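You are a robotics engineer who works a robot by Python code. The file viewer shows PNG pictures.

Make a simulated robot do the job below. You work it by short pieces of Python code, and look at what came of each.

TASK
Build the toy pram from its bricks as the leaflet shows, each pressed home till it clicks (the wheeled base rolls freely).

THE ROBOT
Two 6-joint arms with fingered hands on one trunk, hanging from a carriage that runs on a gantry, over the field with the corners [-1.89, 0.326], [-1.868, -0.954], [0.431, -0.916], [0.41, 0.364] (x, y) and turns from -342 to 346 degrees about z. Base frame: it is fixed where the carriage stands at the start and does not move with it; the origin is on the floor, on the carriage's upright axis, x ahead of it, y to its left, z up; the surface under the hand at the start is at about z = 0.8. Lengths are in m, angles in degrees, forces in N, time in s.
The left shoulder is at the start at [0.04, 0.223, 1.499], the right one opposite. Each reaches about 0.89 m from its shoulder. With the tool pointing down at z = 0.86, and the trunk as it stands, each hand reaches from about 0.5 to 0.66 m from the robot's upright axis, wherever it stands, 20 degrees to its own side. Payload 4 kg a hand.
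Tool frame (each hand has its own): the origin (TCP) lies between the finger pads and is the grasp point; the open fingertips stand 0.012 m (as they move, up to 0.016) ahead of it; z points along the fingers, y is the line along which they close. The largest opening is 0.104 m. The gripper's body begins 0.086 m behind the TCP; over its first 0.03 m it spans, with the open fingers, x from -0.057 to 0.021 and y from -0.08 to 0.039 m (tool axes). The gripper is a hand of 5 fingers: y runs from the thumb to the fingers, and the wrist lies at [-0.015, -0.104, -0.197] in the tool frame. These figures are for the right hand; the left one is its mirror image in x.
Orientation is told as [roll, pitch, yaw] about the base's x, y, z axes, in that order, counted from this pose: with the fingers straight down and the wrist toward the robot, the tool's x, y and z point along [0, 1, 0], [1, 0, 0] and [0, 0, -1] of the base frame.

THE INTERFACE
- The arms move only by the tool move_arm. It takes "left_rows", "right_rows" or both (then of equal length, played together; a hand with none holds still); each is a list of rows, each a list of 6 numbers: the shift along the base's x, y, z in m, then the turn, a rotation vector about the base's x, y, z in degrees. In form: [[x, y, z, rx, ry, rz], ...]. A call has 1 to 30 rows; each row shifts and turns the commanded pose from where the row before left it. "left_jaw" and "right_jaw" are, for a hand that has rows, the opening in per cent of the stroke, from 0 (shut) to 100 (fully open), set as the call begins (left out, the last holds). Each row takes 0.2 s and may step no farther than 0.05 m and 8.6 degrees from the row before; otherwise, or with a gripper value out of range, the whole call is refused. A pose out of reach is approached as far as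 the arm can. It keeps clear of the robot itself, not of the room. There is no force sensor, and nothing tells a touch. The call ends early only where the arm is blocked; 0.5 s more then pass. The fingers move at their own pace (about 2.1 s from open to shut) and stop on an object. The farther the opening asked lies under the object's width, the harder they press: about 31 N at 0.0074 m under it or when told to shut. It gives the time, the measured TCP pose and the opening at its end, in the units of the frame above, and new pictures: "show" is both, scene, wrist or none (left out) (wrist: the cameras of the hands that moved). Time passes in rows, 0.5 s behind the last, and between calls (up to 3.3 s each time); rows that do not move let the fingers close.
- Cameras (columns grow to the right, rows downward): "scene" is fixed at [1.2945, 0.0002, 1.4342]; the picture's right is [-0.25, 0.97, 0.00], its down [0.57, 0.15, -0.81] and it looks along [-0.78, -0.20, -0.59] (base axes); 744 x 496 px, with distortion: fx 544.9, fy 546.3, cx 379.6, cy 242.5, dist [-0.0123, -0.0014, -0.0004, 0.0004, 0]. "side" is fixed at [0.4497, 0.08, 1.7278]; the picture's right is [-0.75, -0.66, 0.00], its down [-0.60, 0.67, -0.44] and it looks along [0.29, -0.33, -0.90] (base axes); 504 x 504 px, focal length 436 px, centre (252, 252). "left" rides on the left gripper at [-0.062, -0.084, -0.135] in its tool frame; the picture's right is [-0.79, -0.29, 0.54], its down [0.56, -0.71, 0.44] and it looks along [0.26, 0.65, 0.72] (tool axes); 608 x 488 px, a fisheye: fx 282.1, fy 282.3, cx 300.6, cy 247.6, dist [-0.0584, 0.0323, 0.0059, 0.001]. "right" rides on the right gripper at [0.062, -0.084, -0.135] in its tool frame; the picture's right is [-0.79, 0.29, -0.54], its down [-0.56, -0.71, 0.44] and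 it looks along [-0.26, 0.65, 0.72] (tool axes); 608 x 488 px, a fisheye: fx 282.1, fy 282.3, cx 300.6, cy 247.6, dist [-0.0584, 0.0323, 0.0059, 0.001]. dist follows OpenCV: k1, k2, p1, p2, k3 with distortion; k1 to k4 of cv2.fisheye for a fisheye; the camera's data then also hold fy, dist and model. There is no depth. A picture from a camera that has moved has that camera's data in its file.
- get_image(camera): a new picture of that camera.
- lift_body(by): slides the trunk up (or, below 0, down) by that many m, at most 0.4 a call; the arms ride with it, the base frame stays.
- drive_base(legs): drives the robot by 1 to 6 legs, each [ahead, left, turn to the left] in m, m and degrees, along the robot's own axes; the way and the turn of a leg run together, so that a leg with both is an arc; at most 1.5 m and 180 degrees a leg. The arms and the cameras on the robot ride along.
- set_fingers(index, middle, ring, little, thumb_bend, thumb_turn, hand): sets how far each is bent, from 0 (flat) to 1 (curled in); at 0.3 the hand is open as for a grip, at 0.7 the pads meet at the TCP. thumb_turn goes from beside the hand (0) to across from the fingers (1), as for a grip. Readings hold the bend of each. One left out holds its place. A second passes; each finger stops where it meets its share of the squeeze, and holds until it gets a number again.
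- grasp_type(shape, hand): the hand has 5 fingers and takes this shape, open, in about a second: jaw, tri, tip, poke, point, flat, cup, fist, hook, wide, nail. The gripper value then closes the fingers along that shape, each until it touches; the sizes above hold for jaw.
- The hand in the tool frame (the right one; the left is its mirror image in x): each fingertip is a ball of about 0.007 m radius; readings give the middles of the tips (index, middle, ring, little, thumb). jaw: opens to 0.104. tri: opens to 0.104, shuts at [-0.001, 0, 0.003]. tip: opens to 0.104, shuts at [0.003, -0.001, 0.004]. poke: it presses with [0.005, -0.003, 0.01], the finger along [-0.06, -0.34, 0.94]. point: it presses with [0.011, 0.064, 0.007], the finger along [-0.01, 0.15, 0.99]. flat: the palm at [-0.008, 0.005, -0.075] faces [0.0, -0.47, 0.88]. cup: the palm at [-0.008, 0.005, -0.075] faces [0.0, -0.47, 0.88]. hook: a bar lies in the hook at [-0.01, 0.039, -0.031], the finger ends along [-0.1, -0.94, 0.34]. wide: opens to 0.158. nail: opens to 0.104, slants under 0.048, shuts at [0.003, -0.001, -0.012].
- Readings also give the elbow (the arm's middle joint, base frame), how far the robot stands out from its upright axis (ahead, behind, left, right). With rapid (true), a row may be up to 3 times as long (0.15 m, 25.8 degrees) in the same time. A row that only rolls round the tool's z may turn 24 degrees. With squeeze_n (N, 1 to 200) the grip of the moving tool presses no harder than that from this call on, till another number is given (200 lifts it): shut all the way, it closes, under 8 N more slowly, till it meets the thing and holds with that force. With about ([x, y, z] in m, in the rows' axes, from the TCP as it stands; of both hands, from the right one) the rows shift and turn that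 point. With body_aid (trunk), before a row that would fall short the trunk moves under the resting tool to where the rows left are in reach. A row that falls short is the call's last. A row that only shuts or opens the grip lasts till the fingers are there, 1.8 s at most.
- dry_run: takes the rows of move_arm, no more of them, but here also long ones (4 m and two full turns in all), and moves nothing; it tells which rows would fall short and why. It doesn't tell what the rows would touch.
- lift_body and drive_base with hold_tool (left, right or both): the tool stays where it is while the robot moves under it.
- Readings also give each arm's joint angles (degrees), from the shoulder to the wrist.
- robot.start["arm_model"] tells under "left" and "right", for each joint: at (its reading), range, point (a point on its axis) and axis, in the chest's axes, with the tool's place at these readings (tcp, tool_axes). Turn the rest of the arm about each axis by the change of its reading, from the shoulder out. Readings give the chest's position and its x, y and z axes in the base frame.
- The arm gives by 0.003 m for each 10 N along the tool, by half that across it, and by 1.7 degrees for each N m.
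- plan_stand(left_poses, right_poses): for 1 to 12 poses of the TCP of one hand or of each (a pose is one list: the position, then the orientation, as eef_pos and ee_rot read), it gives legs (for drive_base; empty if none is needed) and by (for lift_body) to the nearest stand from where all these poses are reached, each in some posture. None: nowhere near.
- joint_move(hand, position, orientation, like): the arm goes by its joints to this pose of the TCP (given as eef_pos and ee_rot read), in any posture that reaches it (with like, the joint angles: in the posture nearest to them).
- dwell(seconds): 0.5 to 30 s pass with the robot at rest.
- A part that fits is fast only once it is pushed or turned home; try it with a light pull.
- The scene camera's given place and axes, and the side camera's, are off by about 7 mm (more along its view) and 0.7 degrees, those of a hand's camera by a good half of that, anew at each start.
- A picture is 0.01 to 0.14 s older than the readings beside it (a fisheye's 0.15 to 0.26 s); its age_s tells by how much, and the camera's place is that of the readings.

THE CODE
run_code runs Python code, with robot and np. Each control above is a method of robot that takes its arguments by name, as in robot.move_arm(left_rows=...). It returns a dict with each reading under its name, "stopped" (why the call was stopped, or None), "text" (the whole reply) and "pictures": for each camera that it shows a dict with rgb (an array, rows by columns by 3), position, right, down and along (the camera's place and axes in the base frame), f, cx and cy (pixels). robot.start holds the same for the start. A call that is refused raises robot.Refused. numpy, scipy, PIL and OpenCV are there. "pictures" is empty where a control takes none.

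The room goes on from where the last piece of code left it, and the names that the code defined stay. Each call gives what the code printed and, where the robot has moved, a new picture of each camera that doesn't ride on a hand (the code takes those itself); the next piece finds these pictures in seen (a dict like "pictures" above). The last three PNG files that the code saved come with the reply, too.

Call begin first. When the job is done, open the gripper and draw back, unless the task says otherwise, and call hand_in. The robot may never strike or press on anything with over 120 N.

Request:
begin()

```text
The code runs in /workdir/runs/start0.
clock: 0.0
left_eef_pos: [0.6425, -0.0176, 0.9814]
left_ee_rot: [0.0, 0.0, 0.0]
left_grip_width: 0.1037
left_shape: jaw
left_bend: [0.3, 0.3, 0.3, 0.3, 0.3, 0.98]
left_fingertips: [[-0.0121, 0.0581, 0.0035], [0.0102, 0.0598, 0.0037], [0.0314, 0.0594, -0.0004], [0.0548, 0.0555, -0.0176], [-0.0004, -0.0595, 0.0016]]
left_joint angles: [34.4, -16.8, 0.0, 49.2, 157.4, 48.8, -165.4]
left_elbow: [0.2507, 0.1249, 1.2466]
right_eef_pos: [0.383, -0.3494, 1.0482]
right_ee_rot: [0.0, 0.1, 0.0]
right_grip_width: 0.1035
right_shape: jaw
right_bend: [0.3, 0.3, 0.3, 0.3, 0.3, 0.98]
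right_fingertips: [[0.0108, 0.0582, 0.0035], [-0.0098, 0.0586, 0.0045], [-0.031, 0.0583, -0.0001], [-0.0543, 0.055, -0.0177], [-0.0002, -0.0596, 0.0018]]
right_joint angles: [-19.5, 25.2, 0.0, 125.1, 14.8, -66.7, 15.4]
right_elbow: [-0.0346, -0.3698, 1.1937]
trunk travel left (down, up): [-0.672, 0.128]
robot x, y, heading: [0.0009, -0.0044, 0.5]
stands out: [0.717, 0.102, 0.292, 0.439]
chest position: [0.0011, -0.0004, 1.4987]
chest axes: [[1.0, 0.0, 0.0], [0.0, 1.0, 0.0], [0.0, 0.0, 1.0]]
at 0 s; pictures: scene, side
```

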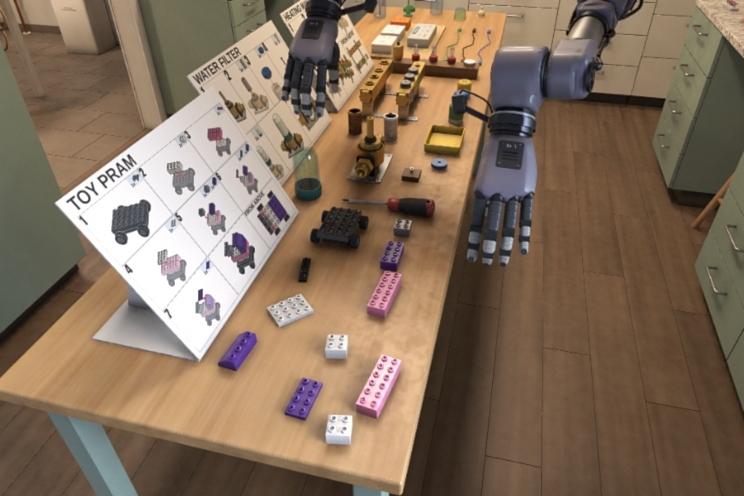

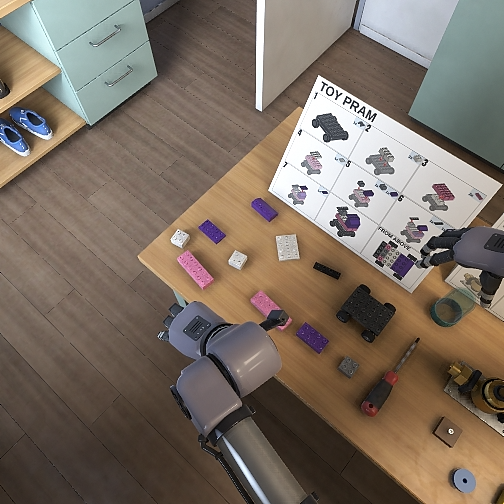

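```python
import numpy as np, cv2, json
from PIL import Image
print(robot.start.keys())
print(robot.start['arm_model'])
print(robot.start['text'])
for c in ['left','right']:
    r=robot.get_image(camera=c)
    print(r.keys())
    p=r['pictures'][c]
    print({k:v for k,v in p.items() if k!='rgb'})
    Image.fromarray(p['rgb']).resize((1216,976),Image.LANCZOS).save(f'{c}.png')
p=robot.start['pictures']['side']
Image.fromarray(p['rgb'][60:310,254:504]).resize((1250,1250),Image.LANCZOS).save('z.png')
```

```text
dict_keys(['stopped', 'text', 'clock', 'left_eef_pos', 'left_ee_rot', 'left_grip_width', 'left_shape', 'left_bend', 'left_fingertips', 'left_joint angles', 'left_elbow', 'right_eef_pos', 'right_ee_rot', 'right_grip_width', 'right_shape', 'right_bend', 'right_fingertips', 'right_joint angles', 'right_elbow', 'trunk travel left (down, up)', 'robot x, y, heading', 'stands out', 'chest position', 'chest axes', 'pictures', 'arm_model'])
{'left': {'at': [34.43, -16.84, 0.0, 49.16, 157.36, 48.76, -165.4], 'range': [[-66.0, 170.0], [-23.0, 147.0], [0.0, 0.0], [2.0, 144.0], [-164.0, 164.0], [-115.0, 115.0], [-172.0, 172.0]], 'point': [[0.04, 0.1524, 0.0], [0.04, 0.223, 0.0], [0.0959, 0.1931, -0.0815], [0.2512, 0.1233, -0.2545], [0.3439, 0.0979, -0.2925], [0.5367, -0.0024, -0.3206], [0.5698, -0.0024, -0.3646]], 'axis': [[0.0, -1.0, 0.0], [0.8248, 0.0, 0.5654], [0.0, 0.0, 0.0], [-0.1638, -0.9571, 0.239], [-0.9779, 0.1895, 0.0885], [0.2013, 0.9677, 0.1517], [-0.6019, 0.0, 0.7986]], 'slides': [False, False, False, False, False, False, False], 'tcp': [0.6412, -0.0174, -0.5179], 'tool_axes': [[0.0, 1.0, 0.0], [1.0, 0.0, 0.0001], [0.0001, 0.0, -1.0]]}, 'right': {'at': [-19.51, 25.19, 0.0, 125.08, 14.81, -66.72, 15.42], 'range': [[-66.0, 170.0], [-23.0, 147.0], [0.0, 0.0], [2.0, 144.0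], [-164.0, 164.0], [-115.0, 115.0], [-172.0, 172.0]], 'point': [[0.04, -0.1523, 0.0], [0.04, -0.223, 0.0], [0.0088, -0.2669, -0.088], [-0.0355, -0.3694, -0.3036], [0.0669, -0.3558, -0.3091], [0.2787, -0.3647, -0.2535], [0.3117, -0.3647, -0.2974]], 'axis': [[0.0, -1.0, 0.0], [-0.9426, 0.0, 0.3339], [0.0, 0.0, 0.0], [0.1421, -0.9049, 0.4012], [0.945, 0.2446, 0.217], [0.2127, -0.9639, 0.1603], [0.6017, -0.0001, -0.7987]], 'slides': [False, False, False, False, False, False, False], 'tcp': [0.3831, -0.3498, -0.4508], 'tool_axes': [[-0.0003, 1.0, -0.0003], [1.0, 0.0003, -0.0002], [-0.0002, -0.0003, -1.0]]}}
clock: 0.0
left_eef_pos: [0.6425, -0.0176, 0.9814]
left_ee_rot: [0.0, 0.0, 0.0]
left_grip_width: 0.1037
left_shape: jaw
left_bend: [0.3, 0.3, 0.3, 0.3, 0.3, 0.98]
left_fingertips: [[-0.0121, 0.0581, 0.0035], [0.0102, 0.0598, 0.0037], [0.0314, 0.0594, -0.0004], [0.0548, 0.0555, -0.0176], [-0.0004, -0.0595, 0.0016]]
left_joint angles: [34.4, -16.8, 0.0, 49.2, 157.4, 48.8, -165.4]
left_elbow: [0.2507, 0.1249, 1.2466]
right_eef_pos: [0.383, -0.3494, 1.0482]
right_ee_rot: [0.0, 0.1, 0.0]
right_grip_width: 0.1035
right_shape: jaw
right_bend: [0.3, 0.3, 0.3, 0.3, 0.3, 0.98]
right_fingertips: [[0.0108, 0.0582, 0.0035], [-0.0098, 0.0586, 0.0045], [-0.031, 0.0583, -0.0001], [-0.0543, 0.055, -0.0177], [-0.0002, -0.0596, 0.0018]]
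right_joint angles: [-19.5, 25.2, 0.0, 125.1, 14.8, -66.7, 15.4]
right_elbow: [-0.0346, -0.3698, 1.1937]
trunk travel left (down, up): [-0.672, 0.128]
robot x, y, heading: [0.0009, -0.0044, 0.5]
stands out: [0.717, 0.102, 0.292, 0.439]
chest position: [0.0011, -0.0004, 1.4987]
chest axes: [[1.0, 0.0, 0.0], [0.0, 1.0, 0.0], [0.0, 0.0, 1.0]]
dict_keys(['stopped', 'text', 'taken', 'pictures'])
{'position': array([ 0.5559, -0.0798,  1.115 ]), 'right': array([-0.2895, -0.7884, -0.5428]), 'down': array([-0.7058,  0.5588, -0.4354]), 'along': array([ 0.6466,  0.257 , -0.7182]), 'f': 282.1, 'cx': 300.6, 'cy': 247.6, 'fy': 282.3, 'dist': array([-0.0584,  0.0323,  0.0059,  0.001 ]), 'model': 'fisheye', 'age_s': 0.18}
dict_keys(['stopped', 'text', 'taken', 'pictures'])
{'position': array([ 0.2985, -0.2891,  1.1834]), 'right': array([ 0.2891, -0.7894,  0.5415]), 'down': array([-0.7058, -0.558 , -0.4365]), 'along': array([ 0.6467, -0.256 , -0.7186]), 'f': 282.1, 'cx': 300.6, 'cy': 247.6, 'fy': 282.3, 'dist': array([-0.0584,  0.0323,  0.0059,  0.001 ]), 'model': 'fisheye', 'age_s': 0.164}
at 0 s; pictures: left.png, right.png, z.png
```

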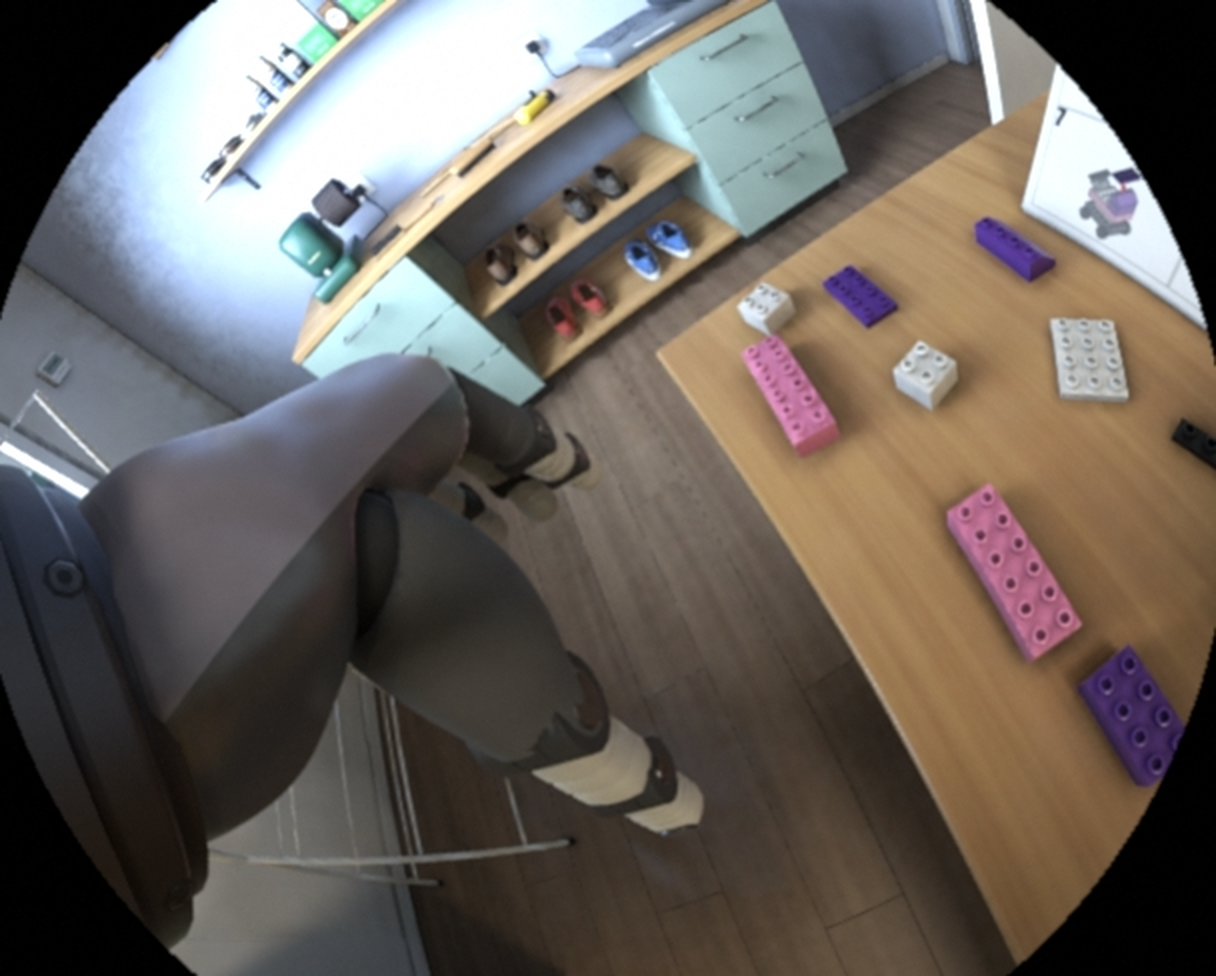

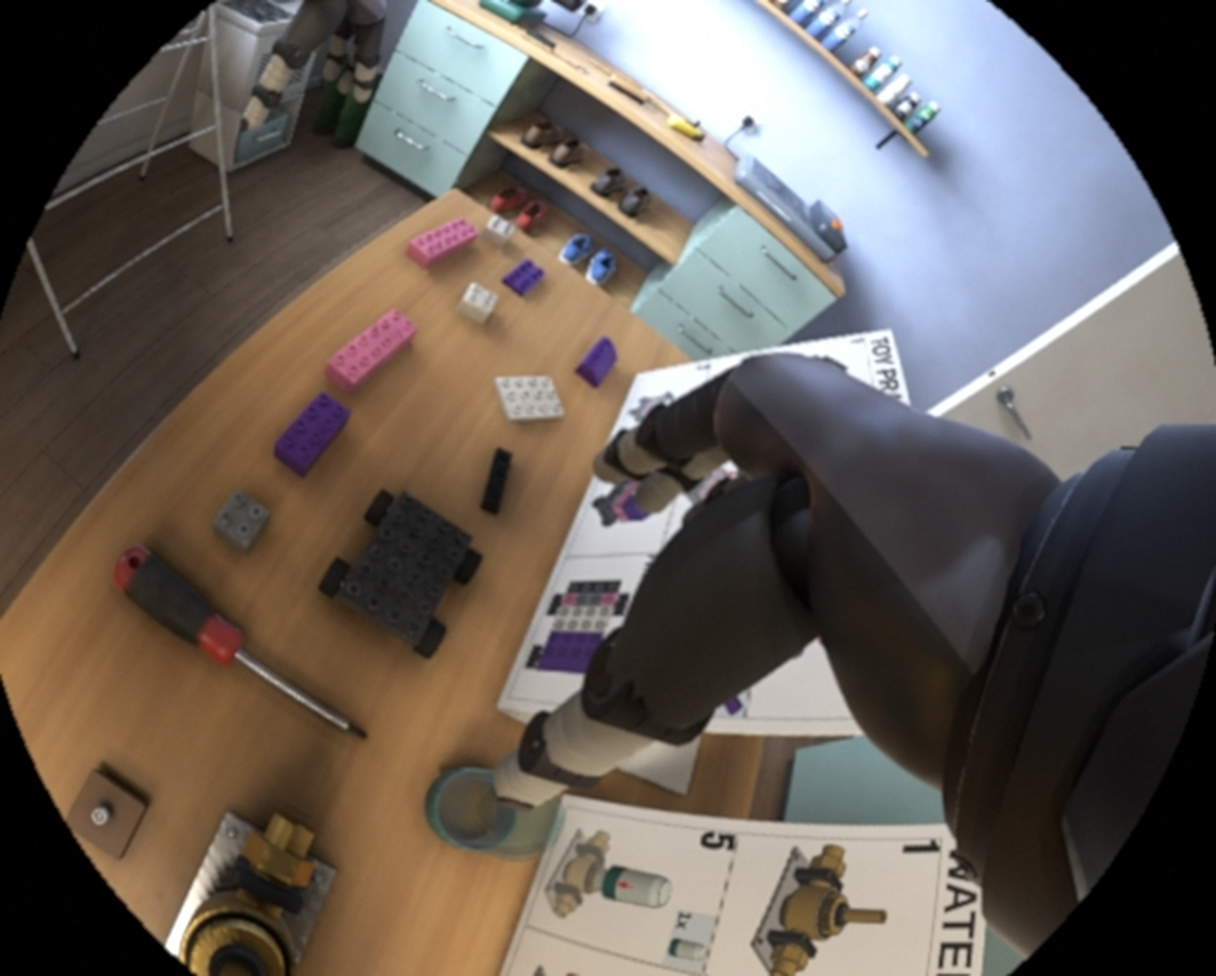

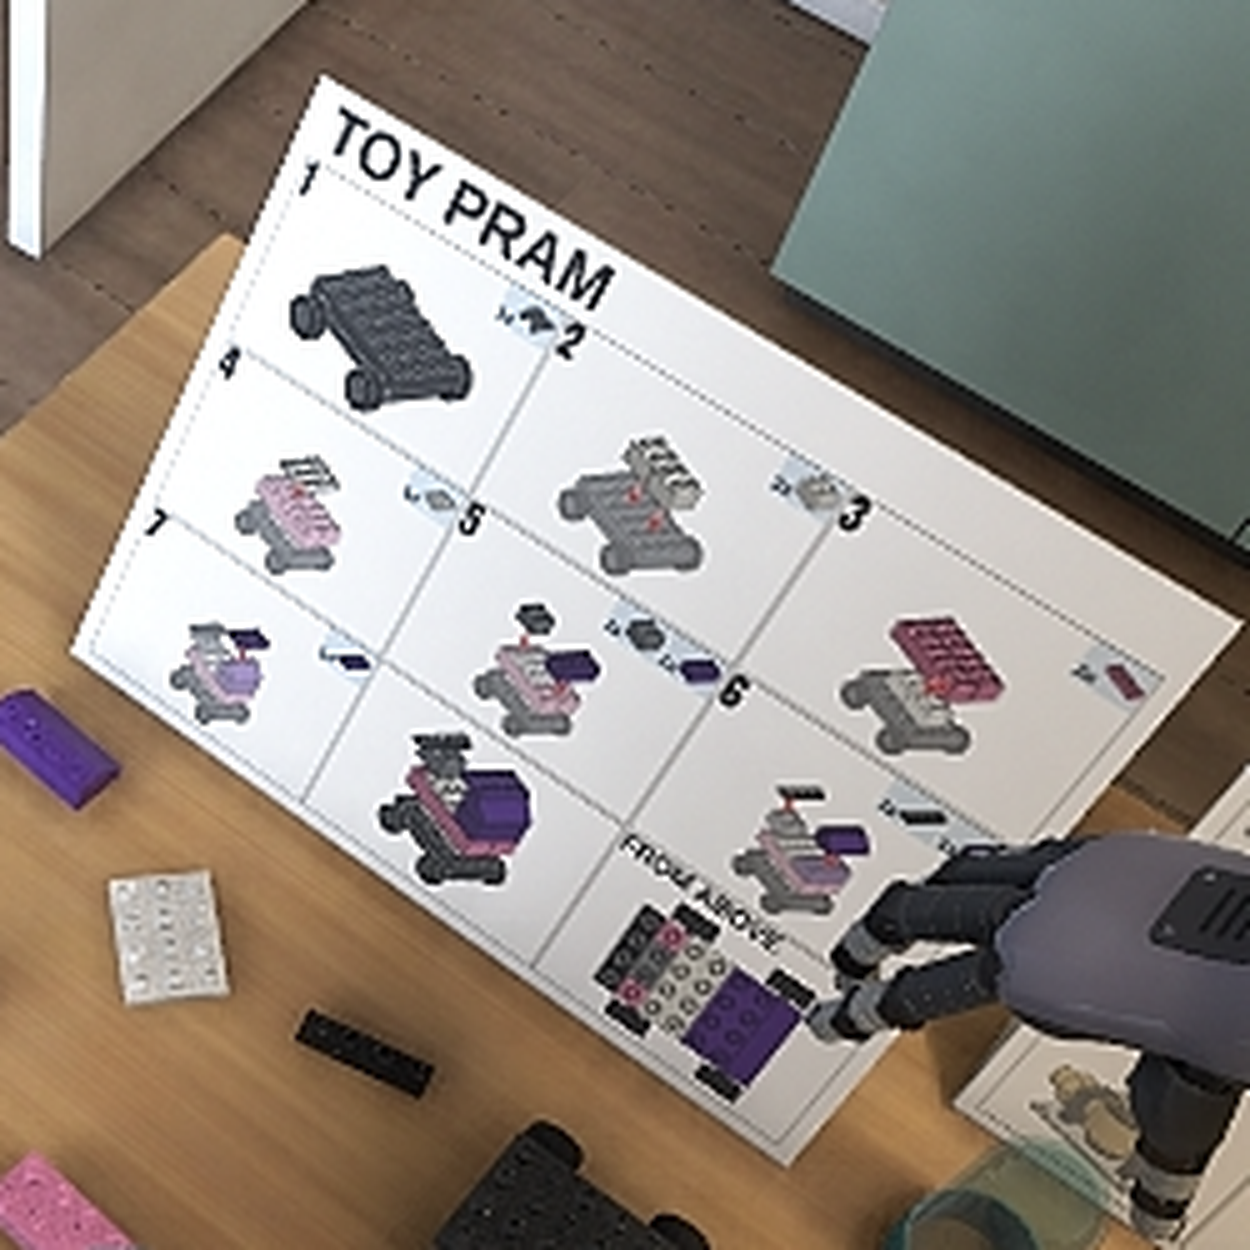

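```python
src = r'''
import numpy as np, cv2
from PIL import Image, ImageDraw
from scipy.spatial.transform import Rotation as Rot
R0=np.array([[0,1,0],[1,0,0],[0,0,-1]],float).T
def rpy2R(rpy): return Rot.from_euler('xyz',rpy,degrees=True).as_matrix()@R0
def R2rpy(R): return Rot.from_matrix(R@R0.T).as_euler('xyz',degrees=True)
def camK(p): return np.array([[p['f'],0,p['cx']],[0,p.get('fy',p['f']),p['cy']],[0,0,1.]])
def camR(p):
    M=np.array([p['right'],p['down'],p['along']],float).T
    U,_,V=np.linalg.svd(M); return U@V
def rays(p,uv):
    uv=np.array(uv,float).reshape(-1,1,2); K=camK(p)
    if p.get('model')=='fisheye':
        x=(uv[:,0,0]-K[0,2])/K[0,0]; y=(uv[:,0,1]-K[1,2])/K[1,1]
        td=np.hypot(x,y); k=p['dist']; t=td.copy()
        for i in range(15):
            f=t*(1+k[0]*t**2+k[1]*t**4+k[2]*t**6+k[3]*t**8)-td
            df=1+3*k[0]*t**2+5*k[1]*t**4+7*k[2]*t**6+9*k[3]*t**8
            t-=f/df
        s=np.sin(t)/np.maximum(td,1e-9)
        d=np.c_[x*s,y*s,np.cos(t)]
    else:
        n=cv2.undistortPoints(uv,K,np.array(p.get('dist',np.zeros(5)),float)).reshape(-1,2)
        d=np.c_[n,np.ones(len(n))]; d/=np.linalg.norm(d,axis=1)[:,None]
    return d@camR(p).T
def onz(p,uv,z):
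    d=rays(p,uv); o=np.array(p['position']); return o+d*((z-o[2])/d[:,2])[:,None]
def proj(p,P):
    P=np.array(P,float).reshape(-1,3); c=(P-np.array(p['position']))@camR(p); K=camK(p)
    if p.get('model')=='fisheye':
        r=np.hypot(c[:,0],c[:,1]); t=np.arctan2(r,c[:,2]); k=p['dist']
        td=t*(1+k[0]*t**2+k[1]*t**4+k[2]*t**6+k[3]*t**8); s=td/np.maximum(r,1e-12)
        return np.c_[K[0,0]*c[:,0]*s+K[0,2],K[1,1]*c[:,1]*s+K[1,2]]
    d=np.array(p.get('dist',np.zeros(5)),float); x=c[:,0]/c[:,2]; y=c[:,1]/c[:,2]; r2=x*x+y*y
    f=1+d[0]*r2+d[1]*r2**2+d[4]*r2**3
    xd=x*f+2*d[2]*x*y+d[3]*(r2+2*x*x); yd=y*f+d[2]*(r2+2*y*y)+2*d[3]*x*y
    return np.c_[K[0,0]*xd+K[0,2],K[1,1]*yd+K[1,2]]
def tri(obs):
    A=np.zeros((3,3)); b=np.zeros(3)
    for p,uv in obs:
        d=rays(p,uv)[0]; M=np.eye(3)-np.outer(d,d); A+=M; b+=M@np.array(p['position'])
    X=np.linalg.solve(A,b)
    return X,[np.round(proj(p,X)[0]-np.array(uv),1) for p,uv in obs]
def rect(p,c,ex,ey,w,h,res):
    # picture of the plane through c; ex right, ey down; w,h in m; res m per px
    nx=int(round(w/res)); ny=int(round(h/res))
    X,Y=np.meshgrid((np.arange(nx)-nx/2)*res,(np.arange(ny)-ny/2)*res)
    P=np.array(c)+X[...,None]*np.array(ex)+Y[...,None]*np.array(ey)
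    uv=proj(p,P.reshape(-1,3)).reshape(ny,nx,2).astype(np.float32)
    return cv2.remap(np.ascontiguousarray(p['rgb']),uv[...,0],uv[...,1],cv2.INTER_CUBIC)
def save(a,n,s=1):
    im=Image.fromarray(a)
    if s!=1: im=im.resize((int(im.width*s),int(im.height*s)),Image.LANCZOS)
    im.save(n)
def gam(a,g=0.6): return (255*(a/255.)**g).astype(np.uint8)
'''
open('lib.py','w').write(src); exec(src)
sc=robot.start['pictures']['scene']; sd=robot.start['pictures']['side']
print({k:v for k,v in sc.items() if k!='rgb'});print({k:v for k,v in sd.items() if k!='rgb'})
pairs={'tabcorner':((403,495),(138,257)),'leafBL':((199,361),(268.5,191)),'leafBR':((298,212),(412,293)),'leafTL':((55,203),(318.5,75)),'leafTR':((213,88),(503,184)),
'w1':((339,424),(179,237)),'w2':((337,342),(238,258)),'pink1':((380,380),(196,268)),'pink2':((386,289),(270,309)),'pplate':((304,396),(211,231)),'slope':((239,346),(264,208)),'wplate':((290,308),(288,247)),'black':((304,268),(327,269)),'pbrick':((392,251),(313,336)),'grey':((402,224),(349,365)),'base':((340,222),(367,311))}
for k,(a,b) in pairs.items():
    X,e=tri([(sc,a),(sd,b)]); print(k,X.round(4),e)
```

```text
{'position': array([1.2945e+00, 2.0000e-04, 1.4342e+00]), 'right': array([-0.2507,  0.9681,  0.    ]), 'down': array([ 0.5707,  0.1478, -0.8078]), 'along': array([-0.782 , -0.2025, -0.5895]), 'f': 544.9, 'cx': 379.6, 'cy': 242.5, 'fy': 546.3, 'dist': array([-0.0123, -0.0014, -0.0004,  0.0004,  0.    ]), 'model': 'radial', 'age_s': 0.031}
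{'position': array([0.4497, 0.08  , 1.7278]), 'right': array([-0.7486, -0.663 ,  0.    ]), 'down': array([-0.5962,  0.6731, -0.4376]), 'along': array([ 0.2901, -0.3276, -0.8992]), 'f': 435.7, 'cx': 252.0, 'cy': 252.0, 'age_s': 0.048}
tabcorner [ 0.9438 -0.066   0.7952] [array([-3.9, -1.5]), array([-1.6,  1.4])]
leafBL [ 0.8261 -0.4044  0.8118] [array([-2.3, -1.1]), array([-0.8,  1.3])]
leafBR [ 0.4098 -0.4086  0.8153] [array([-1.5, -0.8]), array([-0.9,  1.4])]
leafTL [ 0.828  -0.5537  1.0694] [array([-3.8, -2.5]), array([-0.9,  2.6])]
leafTR [ 0.4109 -0.5562  1.0704] [array([-2.7, -2.2]), array([-1.8,  3.1])]
w1 [ 0.8915 -0.1606  0.8314] [array([-1.7, -0.7]), array([-0.7,  0.8])]
w2 [ 0.7529 -0.2105  0.8294] [array([-2.5, -1.1]), array([-1.1,  1.4])]
pink1 [ 0.8071 -0.1294  0.8297] [array([-2.7, -1. ]), array([-1.2,  1.3])]
pink2 [ 0.6193 -0.1667  0.8315] [array([-1.8, -0.7]), array([-1. ,  1.2])]
pplate [ 0.8522 -0.2252  0.819 ] [array([-1.8, -0.8]), array([-0.7,  0.9])]
slope [ 0.7959 -0.3513  0.8274] [array([-2.4, -1.2]), array([-0.9,  1.4])]
wplate [ 0.6886 -0.3134  0.8169] [array([-2., -1.]), array([-0.9,  1.3])]
black [ 0.5861 -0.3278  0.819 ] [array([-1.9, -0.9]), array([-1. ,  1.4])]
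pbrick [ 0.5138 -0.1815  0.8315] [array([-1.6, -0.7]), array([-1. ,  1.2])]
grey [ 0.4221 -0.183   0.8308] [array([-1.5, -0.6]), array([-0.9,  1.2])]
base [ 0.4605 -0.2979  0.8411] [array([-1.2, -0.6]), array([-0.7,  1. ])]
at 0 s; pictures: none, as the robot has not moved
```

```python
src2 = r'''
from scipy.optimize import least_squares
AM=robot.start['arm_model']
def fk(h,q,pts=False):
    m=AM[h]; R=np.eye(3); t=np.zeros(3); P=[]
    for i in range(7):
        p=np.array(m['point'][i]); P.append(R@p+t)
        a=np.array(m['axis'][i],float)
        if np.linalg.norm(a)<.5: continue
        Ri=Rot.from_rotvec(a/np.linalg.norm(a)*np.radians(q[i]-m['at'][i])).as_matrix()
        t=R@(p-Ri@p)+t; R=R@Ri
    T=R@np.array(m['tcp'])+t; Rt=R@np.array(m['tool_axes']).T
    return (T,Rt,np.array(P)) if pts else (T,Rt)
IDX=[0,1,3,4,5,6]
def ik(h,pos,R,chest,Rc,q0):
    p=Rc.T@(np.array(pos)-chest); Rr=Rc.T@R
    lo=np.array(AM[h]['range'])[IDX,0]; hi=np.array(AM[h]['range'])[IDX,1]
    def full(x):
        q=np.zeros(7); q[IDX]=x; return q
    def f(x):
        T,Rt=fk(h,full(x)); return np.r_[T-p,0.2*Rot.from_matrix(Rt@Rr.T).as_rotvec()]
    s=least_squares(f,np.clip(np.array(q0)[IDX],lo+.01,hi-.01),bounds=(lo,hi),max_nfev=60,x_scale=50)
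    return full(s.x),np.linalg.norm(s.fun),np.minimum(s.x-lo,hi-s.x).min()
'''
open('lib2.py','w').write(src2); exec(src2)
ex=np.array([-1,0,0.]); ey=np.array([0,0.5,-0.866]); Lc=np.array([0.619,-0.481,0.942])
save(rect(sd,Lc,ex,ey,0.44,0.32,0.0003),'a.png')
save(rect(sc,Lc,ex,ey,0.44,0.32,0.0003),'b.png')
save(rect(sd,[0.65,-0.25,0.83],[-1,0,0],[0,1,0],0.65,0.4,0.0005),'c.png')
```

```text
at 0 s; pictures: a.png, b.png, c.png
```

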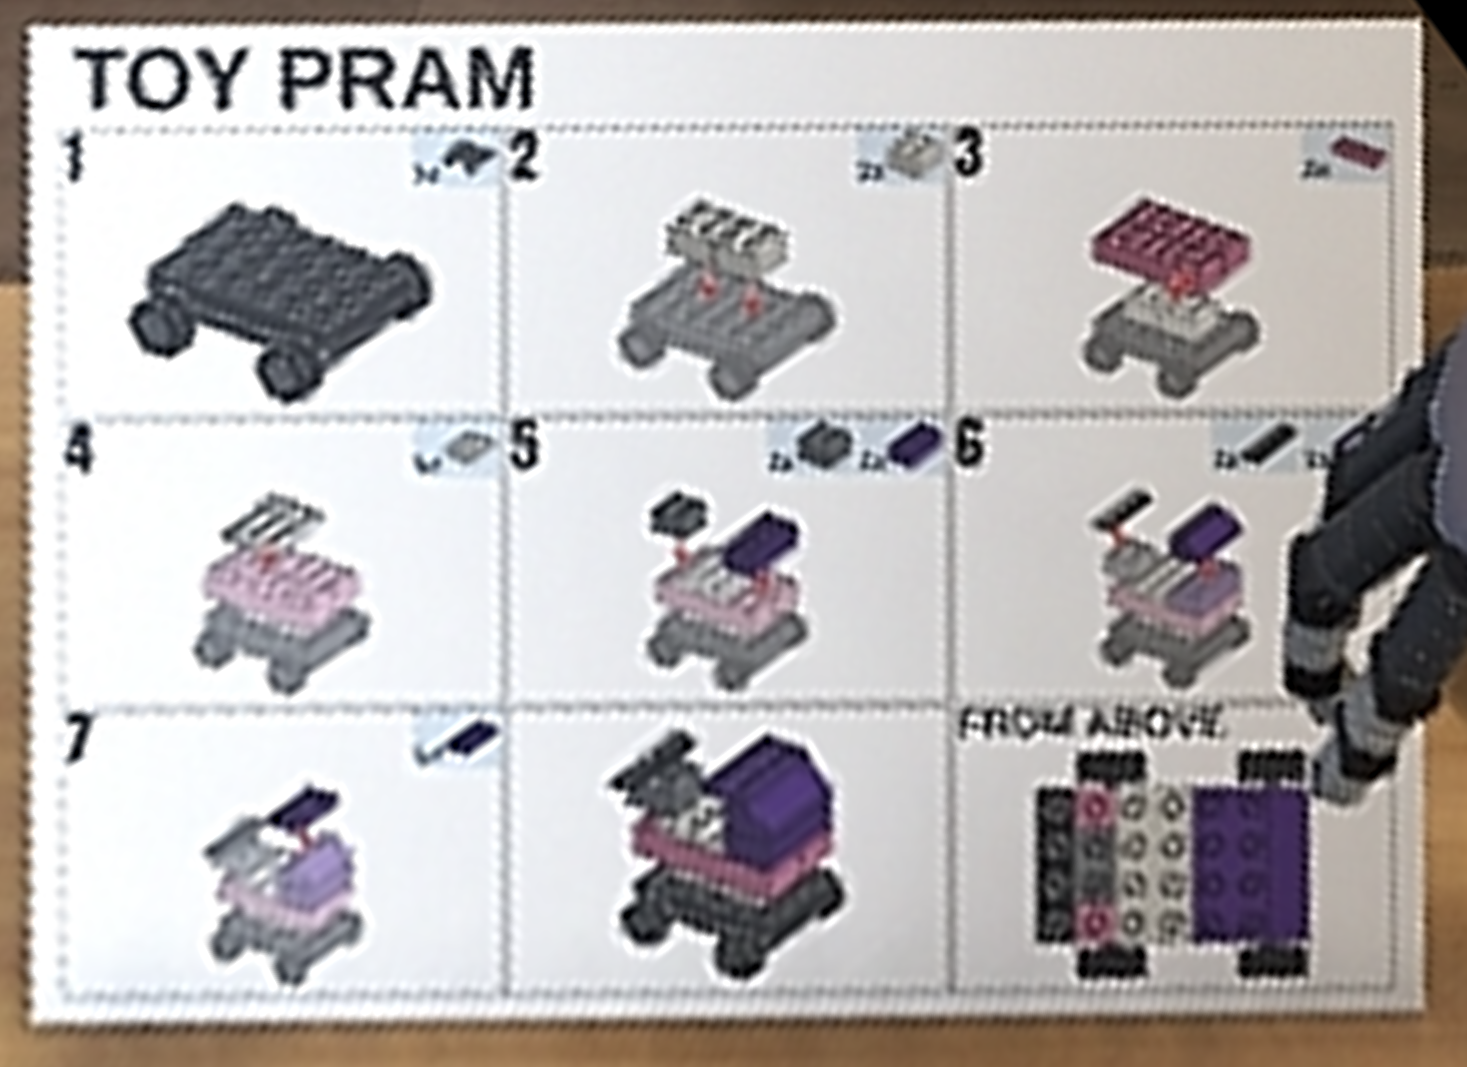

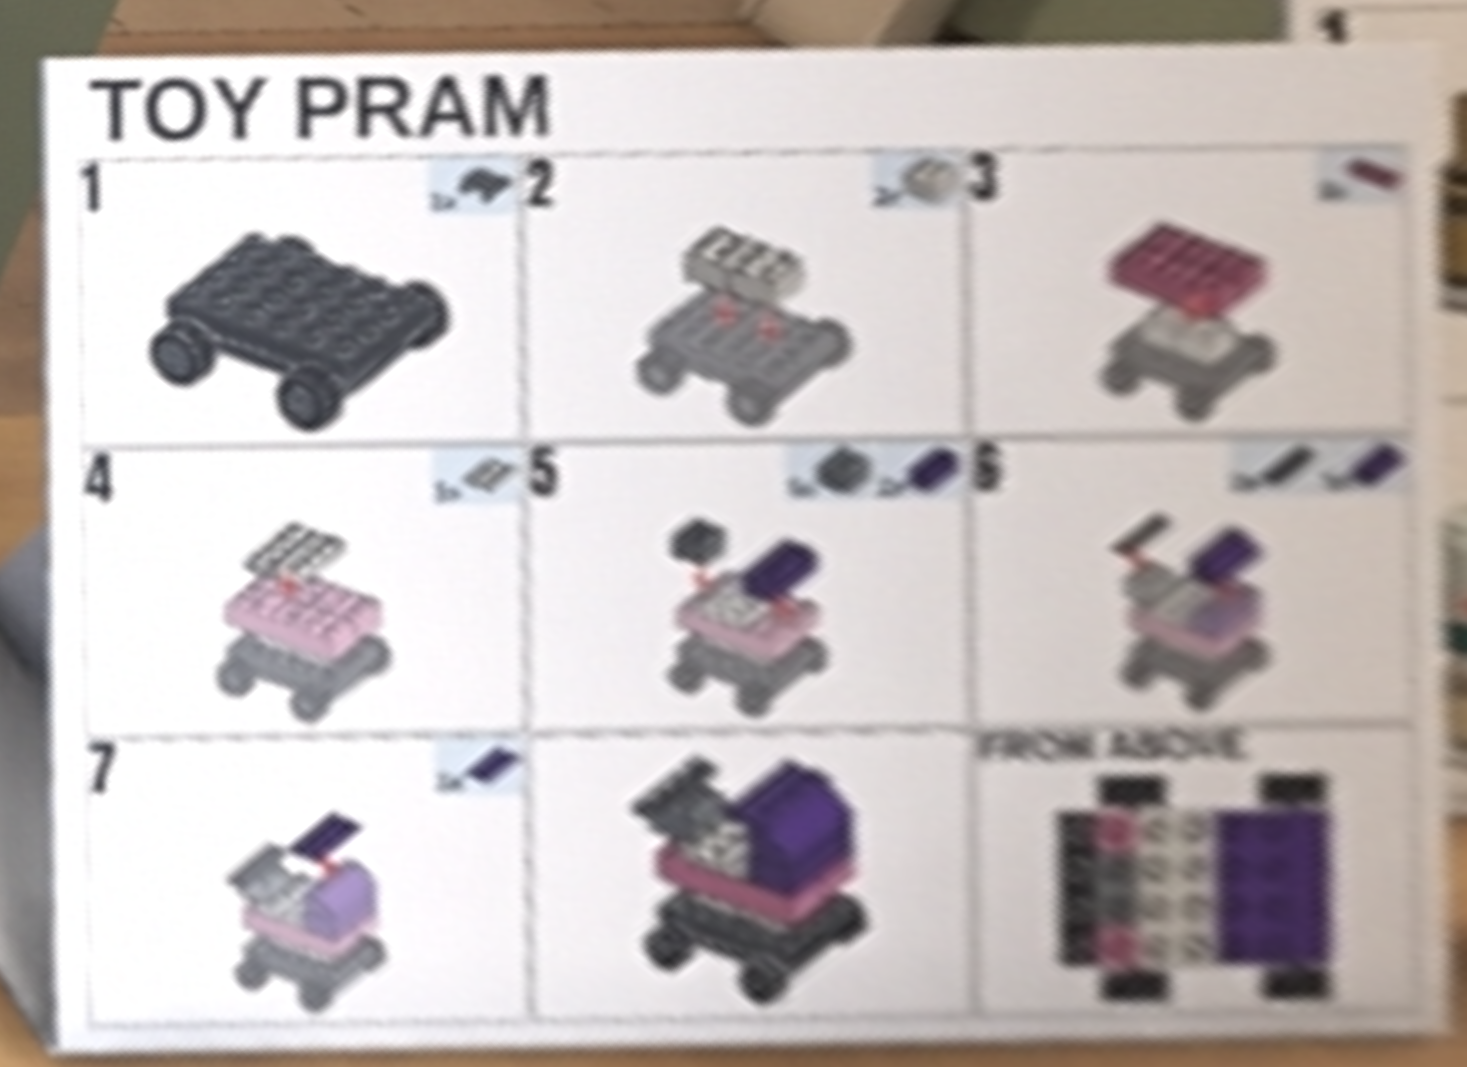

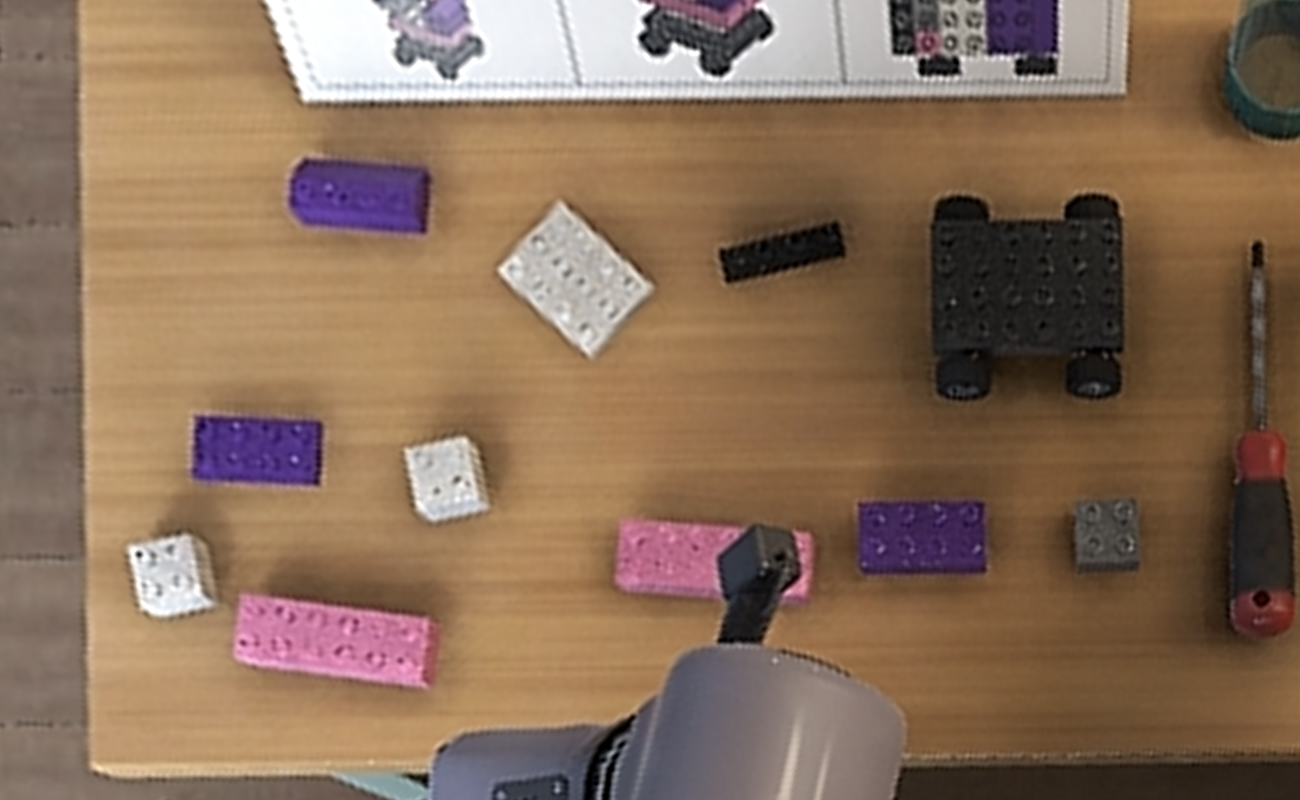

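```python
def Rz(a): return Rot.from_euler('z',a,degrees=True).as_matrix()
rng=np.random.default_rng(0)
seeds={'left':[[34.4,-16.8,0,49.2,157.4,48.8,-165.4],[0,25,0,100,-15,-60,-15],[20,40,0,80,-60,-50,30],[20,10,0,80,60,-50,-60]],
       'right':[[-19.5,25.2,0,125.1,14.8,-66.7,15.4],[20,40,0,80,60,-50,-30],[20,10,0,80,-60,-50,60]]}
def best(h,pos,rpy,ch,hd,seed=1):
    q,e,m=ik(h,pos,rpy2R(rpy),np.array(ch),Rz(hd),seeds[h][seed]); return q,e,m
poses={'pram':([0.46,-0.30,0.87],[0,0,-90]),'pram0':([0.46,-0.30,0.87],[0,0,0]),'pram180':([0.46,-0.30,0.87],[0,0,180]),
'w1':([0.89,-0.16,0.83],[0,0,-100]),'w2':([0.753,-0.21,0.83],[0,0,-100]),'pink1':([0.807,-0.13,0.83],[0,0,-95]),
'pink2_0':([0.62,-0.167,0.83],[0,0,0]),'pink2_180':([0.62,-0.167,0.83],[0,0,180]),'wpl':([0.69,-0.313,0.82],[0,0,-50]),
'slope0':([0.796,-0.35,0.83],[0,0,0]),'slope180':([0.796,-0.35,0.83],[0,0,180]),'ppl0':([0.852,-0.225,0.82],[0,0,0]),'ppl180':([0.852,-0.225,0.82],[0,0,180])}
for ch,hd in [([0.40,0.22,1.35],-90),([0.40,0.15,1.35],-90),([0.3,0.15,1.35],-70),([0.15,0.1,1.35],-60)]:
    print(ch,hd)
    for k,(p,r) in poses.items():
        q,e,m=best('left',p,r,ch,hd); print('  ',k,q.round(0),round(e,4),round(m))
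    for r in ([0,0,0],[0,-30,0],[0,0,-45],[0,0,-90]):
        q,e,m=best('right',[0.42,-0.3,0.88],r,ch,hd,0); print('   R',r,q.round(0),round(e,4),round(m))
```

```text
[0.4, 0.22, 1.35] -90
   pram [ 11. -23.   0.  88. -14. -65.  -2.] 0.0447 0
   pram0 [ 46. -23.   0.  24. -39. -95. 115.] 0.0734 0
   pram180 [ 27. -14.   0.  76.  25. -98. -80.] 0.0 9
   w1 [-23.  49.   0. 101.  48. -37.  -2.] 0.0 43
   w2 [-10.  21.   0. 107.  23. -59.  -5.] 0.0 37
   pink1 [-28.  37.   0. 113.  24. -45.  13.] 0.0 31
   pink2_0 [ -1. -23.   0.  88. -59. -89.  92.] 0.0059 0
   pink2_180 [   2.   10.    0.  103.   48. -101.  -79.] 0.0 14
   wpl [ 11.  -6.   0.  79. -32. -63.  48.] 0.0 17
   slope0 [ 33.   2.   0.  47. -36. -81.  95.] 0.0 25
   slope180 [  53.   20.    0.   19.   46.  -85. -115.] 0.018 17
   ppl0 [  9.  10.   0.  79. -27. -87.  90.] 0.0 28
   ppl180 [  24.   32.    0.   58.   65.  -97. -105.] 0.0 18
   R [0, 0, 0] [ 28. -23.   0.  70.  17. -94. -78.] 0.0011 0
   R [0, -30, 0] [ 27.  -9.   0.  68.  59. -89. -84.] 0.0 14
   R [0, 0, -45] [ 18. -23.   0.  83.  11. -77. -44.] 0.0395 0
   R [0, 0, -90] [ 17. -23.   0.  81.  -4. -67.  -2.] 0.0931 0
[0.4, 0.15, 1.35] -90
   pram [ -0. -23.   0. 103.  -6. -69.  -9.] 0.0642 0
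   pram0 [  29.  -23.    0.   55.  -40. -105.  102.] 0.1029 0
   pram180 [  14.  -18.    0.   93.   21. -104.  -80.] 0.0 5
   w1 [-43.  60.   0. 107.  36. -20.  18.] 0.0 23
   w2 [-24.  26.   0. 116.  23. -53.   1.] 0.0 28
   pink1 [-45.  43.   0. 118.  15. -33.  27.] 0.0 21
   pink2_0 [-11. -23.   0.  99. -56. -88.  88.] 0.0264 0
   pink2_180 [-10.  13.   0. 115.  50. -98. -77.] 0.0 17
   wpl [ -1.  -7.   0.  93. -32. -64.  45.] 0.0 16
   slope0 [ 18.   2.   0.  69. -35. -88.  91.] 0.0 25
   slope180 [  32.   24.    0.   54.   57.  -97. -102.] 0.0 18
   ppl0 [ -3.  12.   0.  93. -25. -90.  91.] 0.0 25
   ppl180 [  6.  41.   0.  78.  77. -92. -98.] 0.0 23
   R [0, 0, 0] [  18.  -23.    0.   86.   20. -101.  -79.] 0.0248 0
   R [0, -30, 0] [ 13. -12.   0.  87.  56. -94. -80.] 0.0 11
   R [0, 0, -45] [  7. -23.   0.  97.  16. -83. -47.] 0.0598 0
   R [0, 0, -90] [  4. -23.   0.  97.   3. -71.  -9.] 0.1133 0
[0.3, 0.15, 1.35] -70
   pram [  7. -23.   0.  93.   6. -71. -26.] 0.0699 0
   pram0 [ 36. -23.   0.  44. -32. -93.  87.] 0.1385 0
   pram180 [  27.  -23.    0.   72.   17. -106.  -94.] 0.0 0
   w1 [  7.  34.   0.  82.  57. -61. -40.] 0.0 54
   w2 [  4.  14.   0.  96.  33. -68. -30.] 0.0 37
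   pink1 [ -8.  30.   0. 102.  43. -58. -22.] 0.0 42
   pink2_0 [ -2. -23.   0.  89. -56. -78.  75.] 0.0241 0
   pink2_180 [  12.    2.    0.   92.   40. -113.  -97.] 0.0 2
   wpl [ 15. -12.   0.  75. -28. -56.  28.] 0.0 11
   slope0 [ 42.  -6.   0.  30. -44. -67.  90.] 0.0 17
   slope180 [  58.    8.    0.   17.   35.  -83. -123.] 0.0542 15
   ppl0 [ 20.   3.   0.  66. -33. -74.  76.] 0.0 26
   ppl180 [  53.   18.    0.   18.   39.  -93. -131.] 0.0205 16
   R [0, 0, 0] [ 11. -23.   0.  97.  12. -94. -66.] 0.0 0
   R [0, -30, 0] [  4.  -5.   0. 100.  58. -78. -70.] 0.0 18
   R [0, 0, -45] [  4. -23.   0. 102.   4. -76. -31.] 0.0441 0
   R [0, 0, -90] [  6. -23.   0.  96. -15. -72.  14.] 0.0964 0
[0.15, 0.1, 1.35] -60
   pram [  8. -23.   0.  96.  -2. -73. -33.] 0.0104 0
   pram0 [ 23. -23.   0.  65. -42. -84.  70.] 0.0871 0
   pram180 [  33.  -14.    0.   65.   24. -111. -104.] 0.0 4
   w1 [ 50.  29.   0.  20.  57. -62. -82.] 0.0157 18
   w2 [ 24.  20.   0.  68.  47. -69. -52.] 0.0 43
   pink1 [ 18.  31.   0.  70.  58. -65. -51.] 0.0 50
   pink2_0 [  4. -13.   0.  87. -46. -74.  65.] 0.0 10
   pink2_180 [  27.   10.    0.   68.   42. -114. -115.] 0.0 1
   wpl [ 25.  -3.   0.  62. -11. -51.  15.] 0.0 20
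   slope0 [ 56.  -1.   0.   2. -47. -44.  91.] 0.0256 0
   slope180 [  60.    9.    0.   16.   31.  -78. -133.] 0.1124 14
   ppl0 [ 40.   8.   0.  32. -30. -53.  70.] 0.0 30
   ppl180 [  57.   18.    0.   17.   32.  -84. -141.] 0.0908 15
   R [0, 0, 0] [ 16. -23.   0.  86.  17. -86. -57.] 0.0435 0
   R [0, -30, 0] [  2. -21.   0.  98.  40. -69. -69.] 0.0 2
   R [0, 0, -45] [ 10. -23.   0.  90.   7. -71. -21.] 0.0941 0
   R [0, 0, -90] [ 17. -23.   0.  79. -14. -75.  29.] 0.1447 0
at 0 s; pictures: none, as the robot has not moved
```

```python
src3 = r'''
ST={}
def upd(r):
    for k,v in r.items():
        if k not in('pictures','text'): ST[k]=v
    if r.get('stopped'): print('STOPPED:',r['stopped'])
    return r
def pose(h): return np.array(ST[h+'_eef_pos'],float),rpy2R(ST[h+'_ee_rot'])
def show(h=None):
    for x in ([h] if h else ['left','right']):
        print(x,ST[x+'_eef_pos'],ST[x+'_ee_rot'],'w',ST[x+'_grip_width'],ST[x+'_shape'],'q',ST[x+'_joint angles'])
    print('chest',ST['chest position'],ST['robot x, y, heading'],'t',ST['clock'])
'''
open('lib3.py','w').write(src3); exec(src3)
upd(robot.start)
r=upd(robot.move_arm(left_rows=[[0,0.02,0.04,0,0,0]]*3))
print(r['text'])
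r=upd(robot.joint_move(hand='left',position=[0.42,0.25,1.10],orientation=[0,0,0],like=[-19,25,0,125,-15,-67,-15]))
print(r['text'])
```

```text
clock: 0.7
left_eef_pos: [0.6393, -0.0082, 1.0028]
left_ee_rot: [-0.1, 0.0, 0.0]
left_grip_width: 0.1036
left_shape: jaw
left_bend: [0.3, 0.3, 0.3, 0.3, 0.3, 0.98]
left_fingertips: [[-0.0121, 0.0581, 0.0035], [0.0102, 0.0598, 0.0037], [0.0314, 0.0594, -0.0004], [0.0548, 0.0555, -0.0176], [-0.0004, -0.0595, 0.0016]]
left_joint angles: [32.1, -16.6, 0.0, 57.0, 159.4, 53.8, -168.9]
left_elbow: [0.2417, 0.1258, 1.236]
left hand out of reach, approached as far as the arm can: row 1 (row 1: the arm would meet the robot's body; short by 0.019 m and 0.0 degrees)
right_eef_pos: [0.383, -0.3497, 1.0483]
right_ee_rot: [0.0, 0.1, 0.0]
right_grip_width: 0.1035
right_shape: jaw
right_bend: [0.3, 0.3, 0.3, 0.3, 0.3, 0.98]
right_fingertips: [[0.0108, 0.0582, 0.0035], [-0.0098, 0.0586, 0.0045], [-0.031, 0.0583, -0.0001], [-0.0543, 0.055, -0.0177], [-0.0002, -0.0596, 0.0018]]
right_joint angles: [-19.5, 25.2, 0.0, 125.1, 14.8, -66.7, 15.4]
right_elbow: [-0.0364, -0.3697, 1.1982]
left joints allow a turn about the tool's z of: [0.0, 0.0]
trunk travel left (down, up): [-0.672, 0.128]
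robot x, y, heading: [0.0009, -0.0044, 0.5]
stands out: [0.716, 0.102, 0.292, 0.44]
chest position: [0.0011, -0.0005, 1.4987]
chest axes: [[1.0, 0.0, 0.0], [0.0, 1.0, -0.0001], [0.0, 0.0001, 1.0]]
clock: 4.8
left_eef_pos: [0.4196, 0.2512, 1.099]
left_ee_rot: [0.2, 0.1, 0.2]
left_grip_width: 0.1037
left_shape: jaw
left_bend: [0.3, 0.3, 0.3, 0.3, 0.3, 0.98]
left_fingertips: [[-0.0121, 0.0581, 0.0035], [0.0102, 0.0598, 0.0037], [0.0314, 0.0594, -0.0004], [0.0548, 0.0555, -0.0176], [-0.0004, -0.0595, 0.0016]]
left_joint angles: [-4.4, -6.7, 0.0, 127.8, -5.3, -86.3, -4.1]
left_elbow: [0.0443, 0.1825, 1.1583]
right_eef_pos: [0.3828, -0.3494, 1.0482]
right_ee_rot: [0.0, 0.1, 0.0]
right_grip_width: 0.1035
right_shape: jaw
right_bend: [0.3, 0.3, 0.3, 0.3, 0.3, 0.98]
right_fingertips: [[0.0108, 0.0582, 0.0035], [-0.0098, 0.0586, 0.0045], [-0.031, 0.0583, -0.0001], [-0.0543, 0.055, -0.0177], [-0.0002, -0.0596, 0.0018]]
right_joint angles: [-19.5, 25.1, 0.0, 125.0, 14.8, -66.6, 15.3]
right_elbow: [-0.0322, -0.3679, 1.1947]
trunk travel left (down, up): [-0.672, 0.128]
robot x, y, heading: [0.0009, -0.0044, 0.5]
stands out: [0.495, 0.102, 0.313, 0.439]
chest position: [0.0003, 0.0003, 1.4997]
chest axes: [[1.0, 0.0, -0.0001], [0.0, 1.0, 0.0], [0.0001, 0.0, 1.0]]
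at 5 s; pictures: scene, side
```

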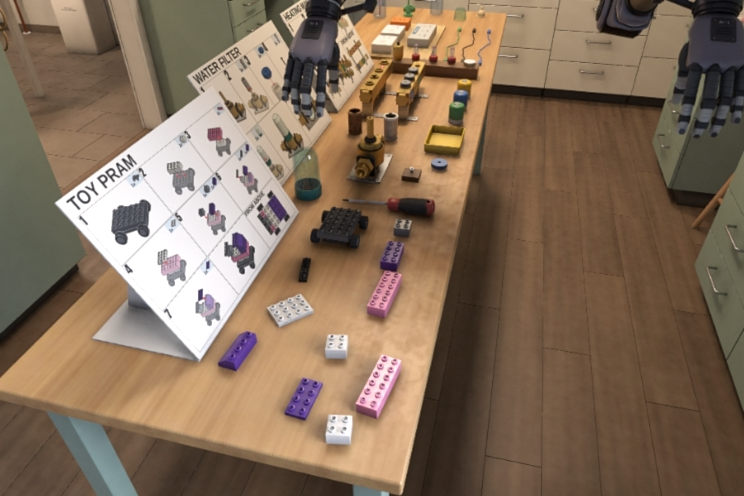

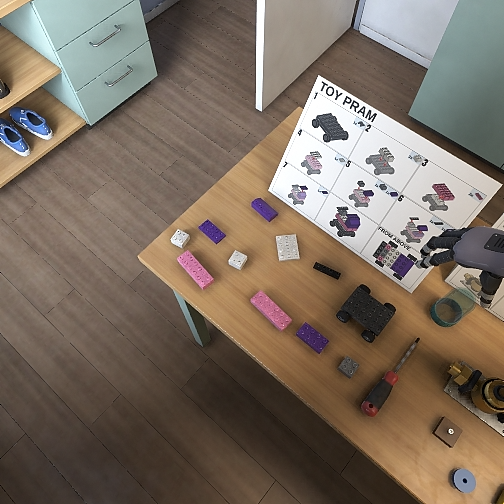

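```python
sd0=seen['side']; sc0=seen['scene']
r=upd(robot.drive_base(legs=[[0.37,0.23,0],[0,0,-90]]))
print(r['text'])
```

```text
clock: 11.2
left_eef_pos: [0.6163, -0.1902, 1.1002]
left_ee_rot: [0.1, 0.1, -90.3]
left_grip_width: 0.1037
left_shape: jaw
left_bend: [0.3, 0.3, 0.3, 0.3, 0.3, 0.98]
left_fingertips: [[-0.0121, 0.0581, 0.0035], [0.0102, 0.0598, 0.0037], [0.0314, 0.0594, -0.0004], [0.0548, 0.0555, -0.0176], [-0.0004, -0.0595, 0.0016]]
left_joint angles: [-4.2, -6.7, 0.0, 127.6, -5.3, -86.3, -4.2]
left_elbow: [0.5512, 0.1862, 1.1565]
right_eef_pos: [0.0167, -0.1498, 1.0483]
right_ee_rot: [0.0, 0.0, -90.3]
right_grip_width: 0.1036
right_shape: jaw
right_bend: [0.3, 0.3, 0.3, 0.3, 0.3, 0.98]
right_fingertips: [[0.0108, 0.0582, 0.0035], [-0.0098, 0.0586, 0.0045], [-0.031, 0.0583, -0.0001], [-0.0543, 0.055, -0.0177], [-0.0002, -0.0596, 0.0018]]
right_joint angles: [-19.6, 25.1, 0.0, 125.0, 14.8, -66.5, 15.4]
right_elbow: [0.0001, 0.2685, 1.1948]
trunk travel left (down, up): [-0.673, 0.127]
robot x, y, heading: [0.371, 0.2301, -90.3]
stands out: [0.496, 0.102, 0.312, 0.439]
chest position: [0.3702, 0.2306, 1.5]
chest axes: [[-0.006, -1.0, 0.0], [1.0, -0.006, -0.0001], [0.0001, 0.0, 1.0]]
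at 11 s; pictures: scene, side
```

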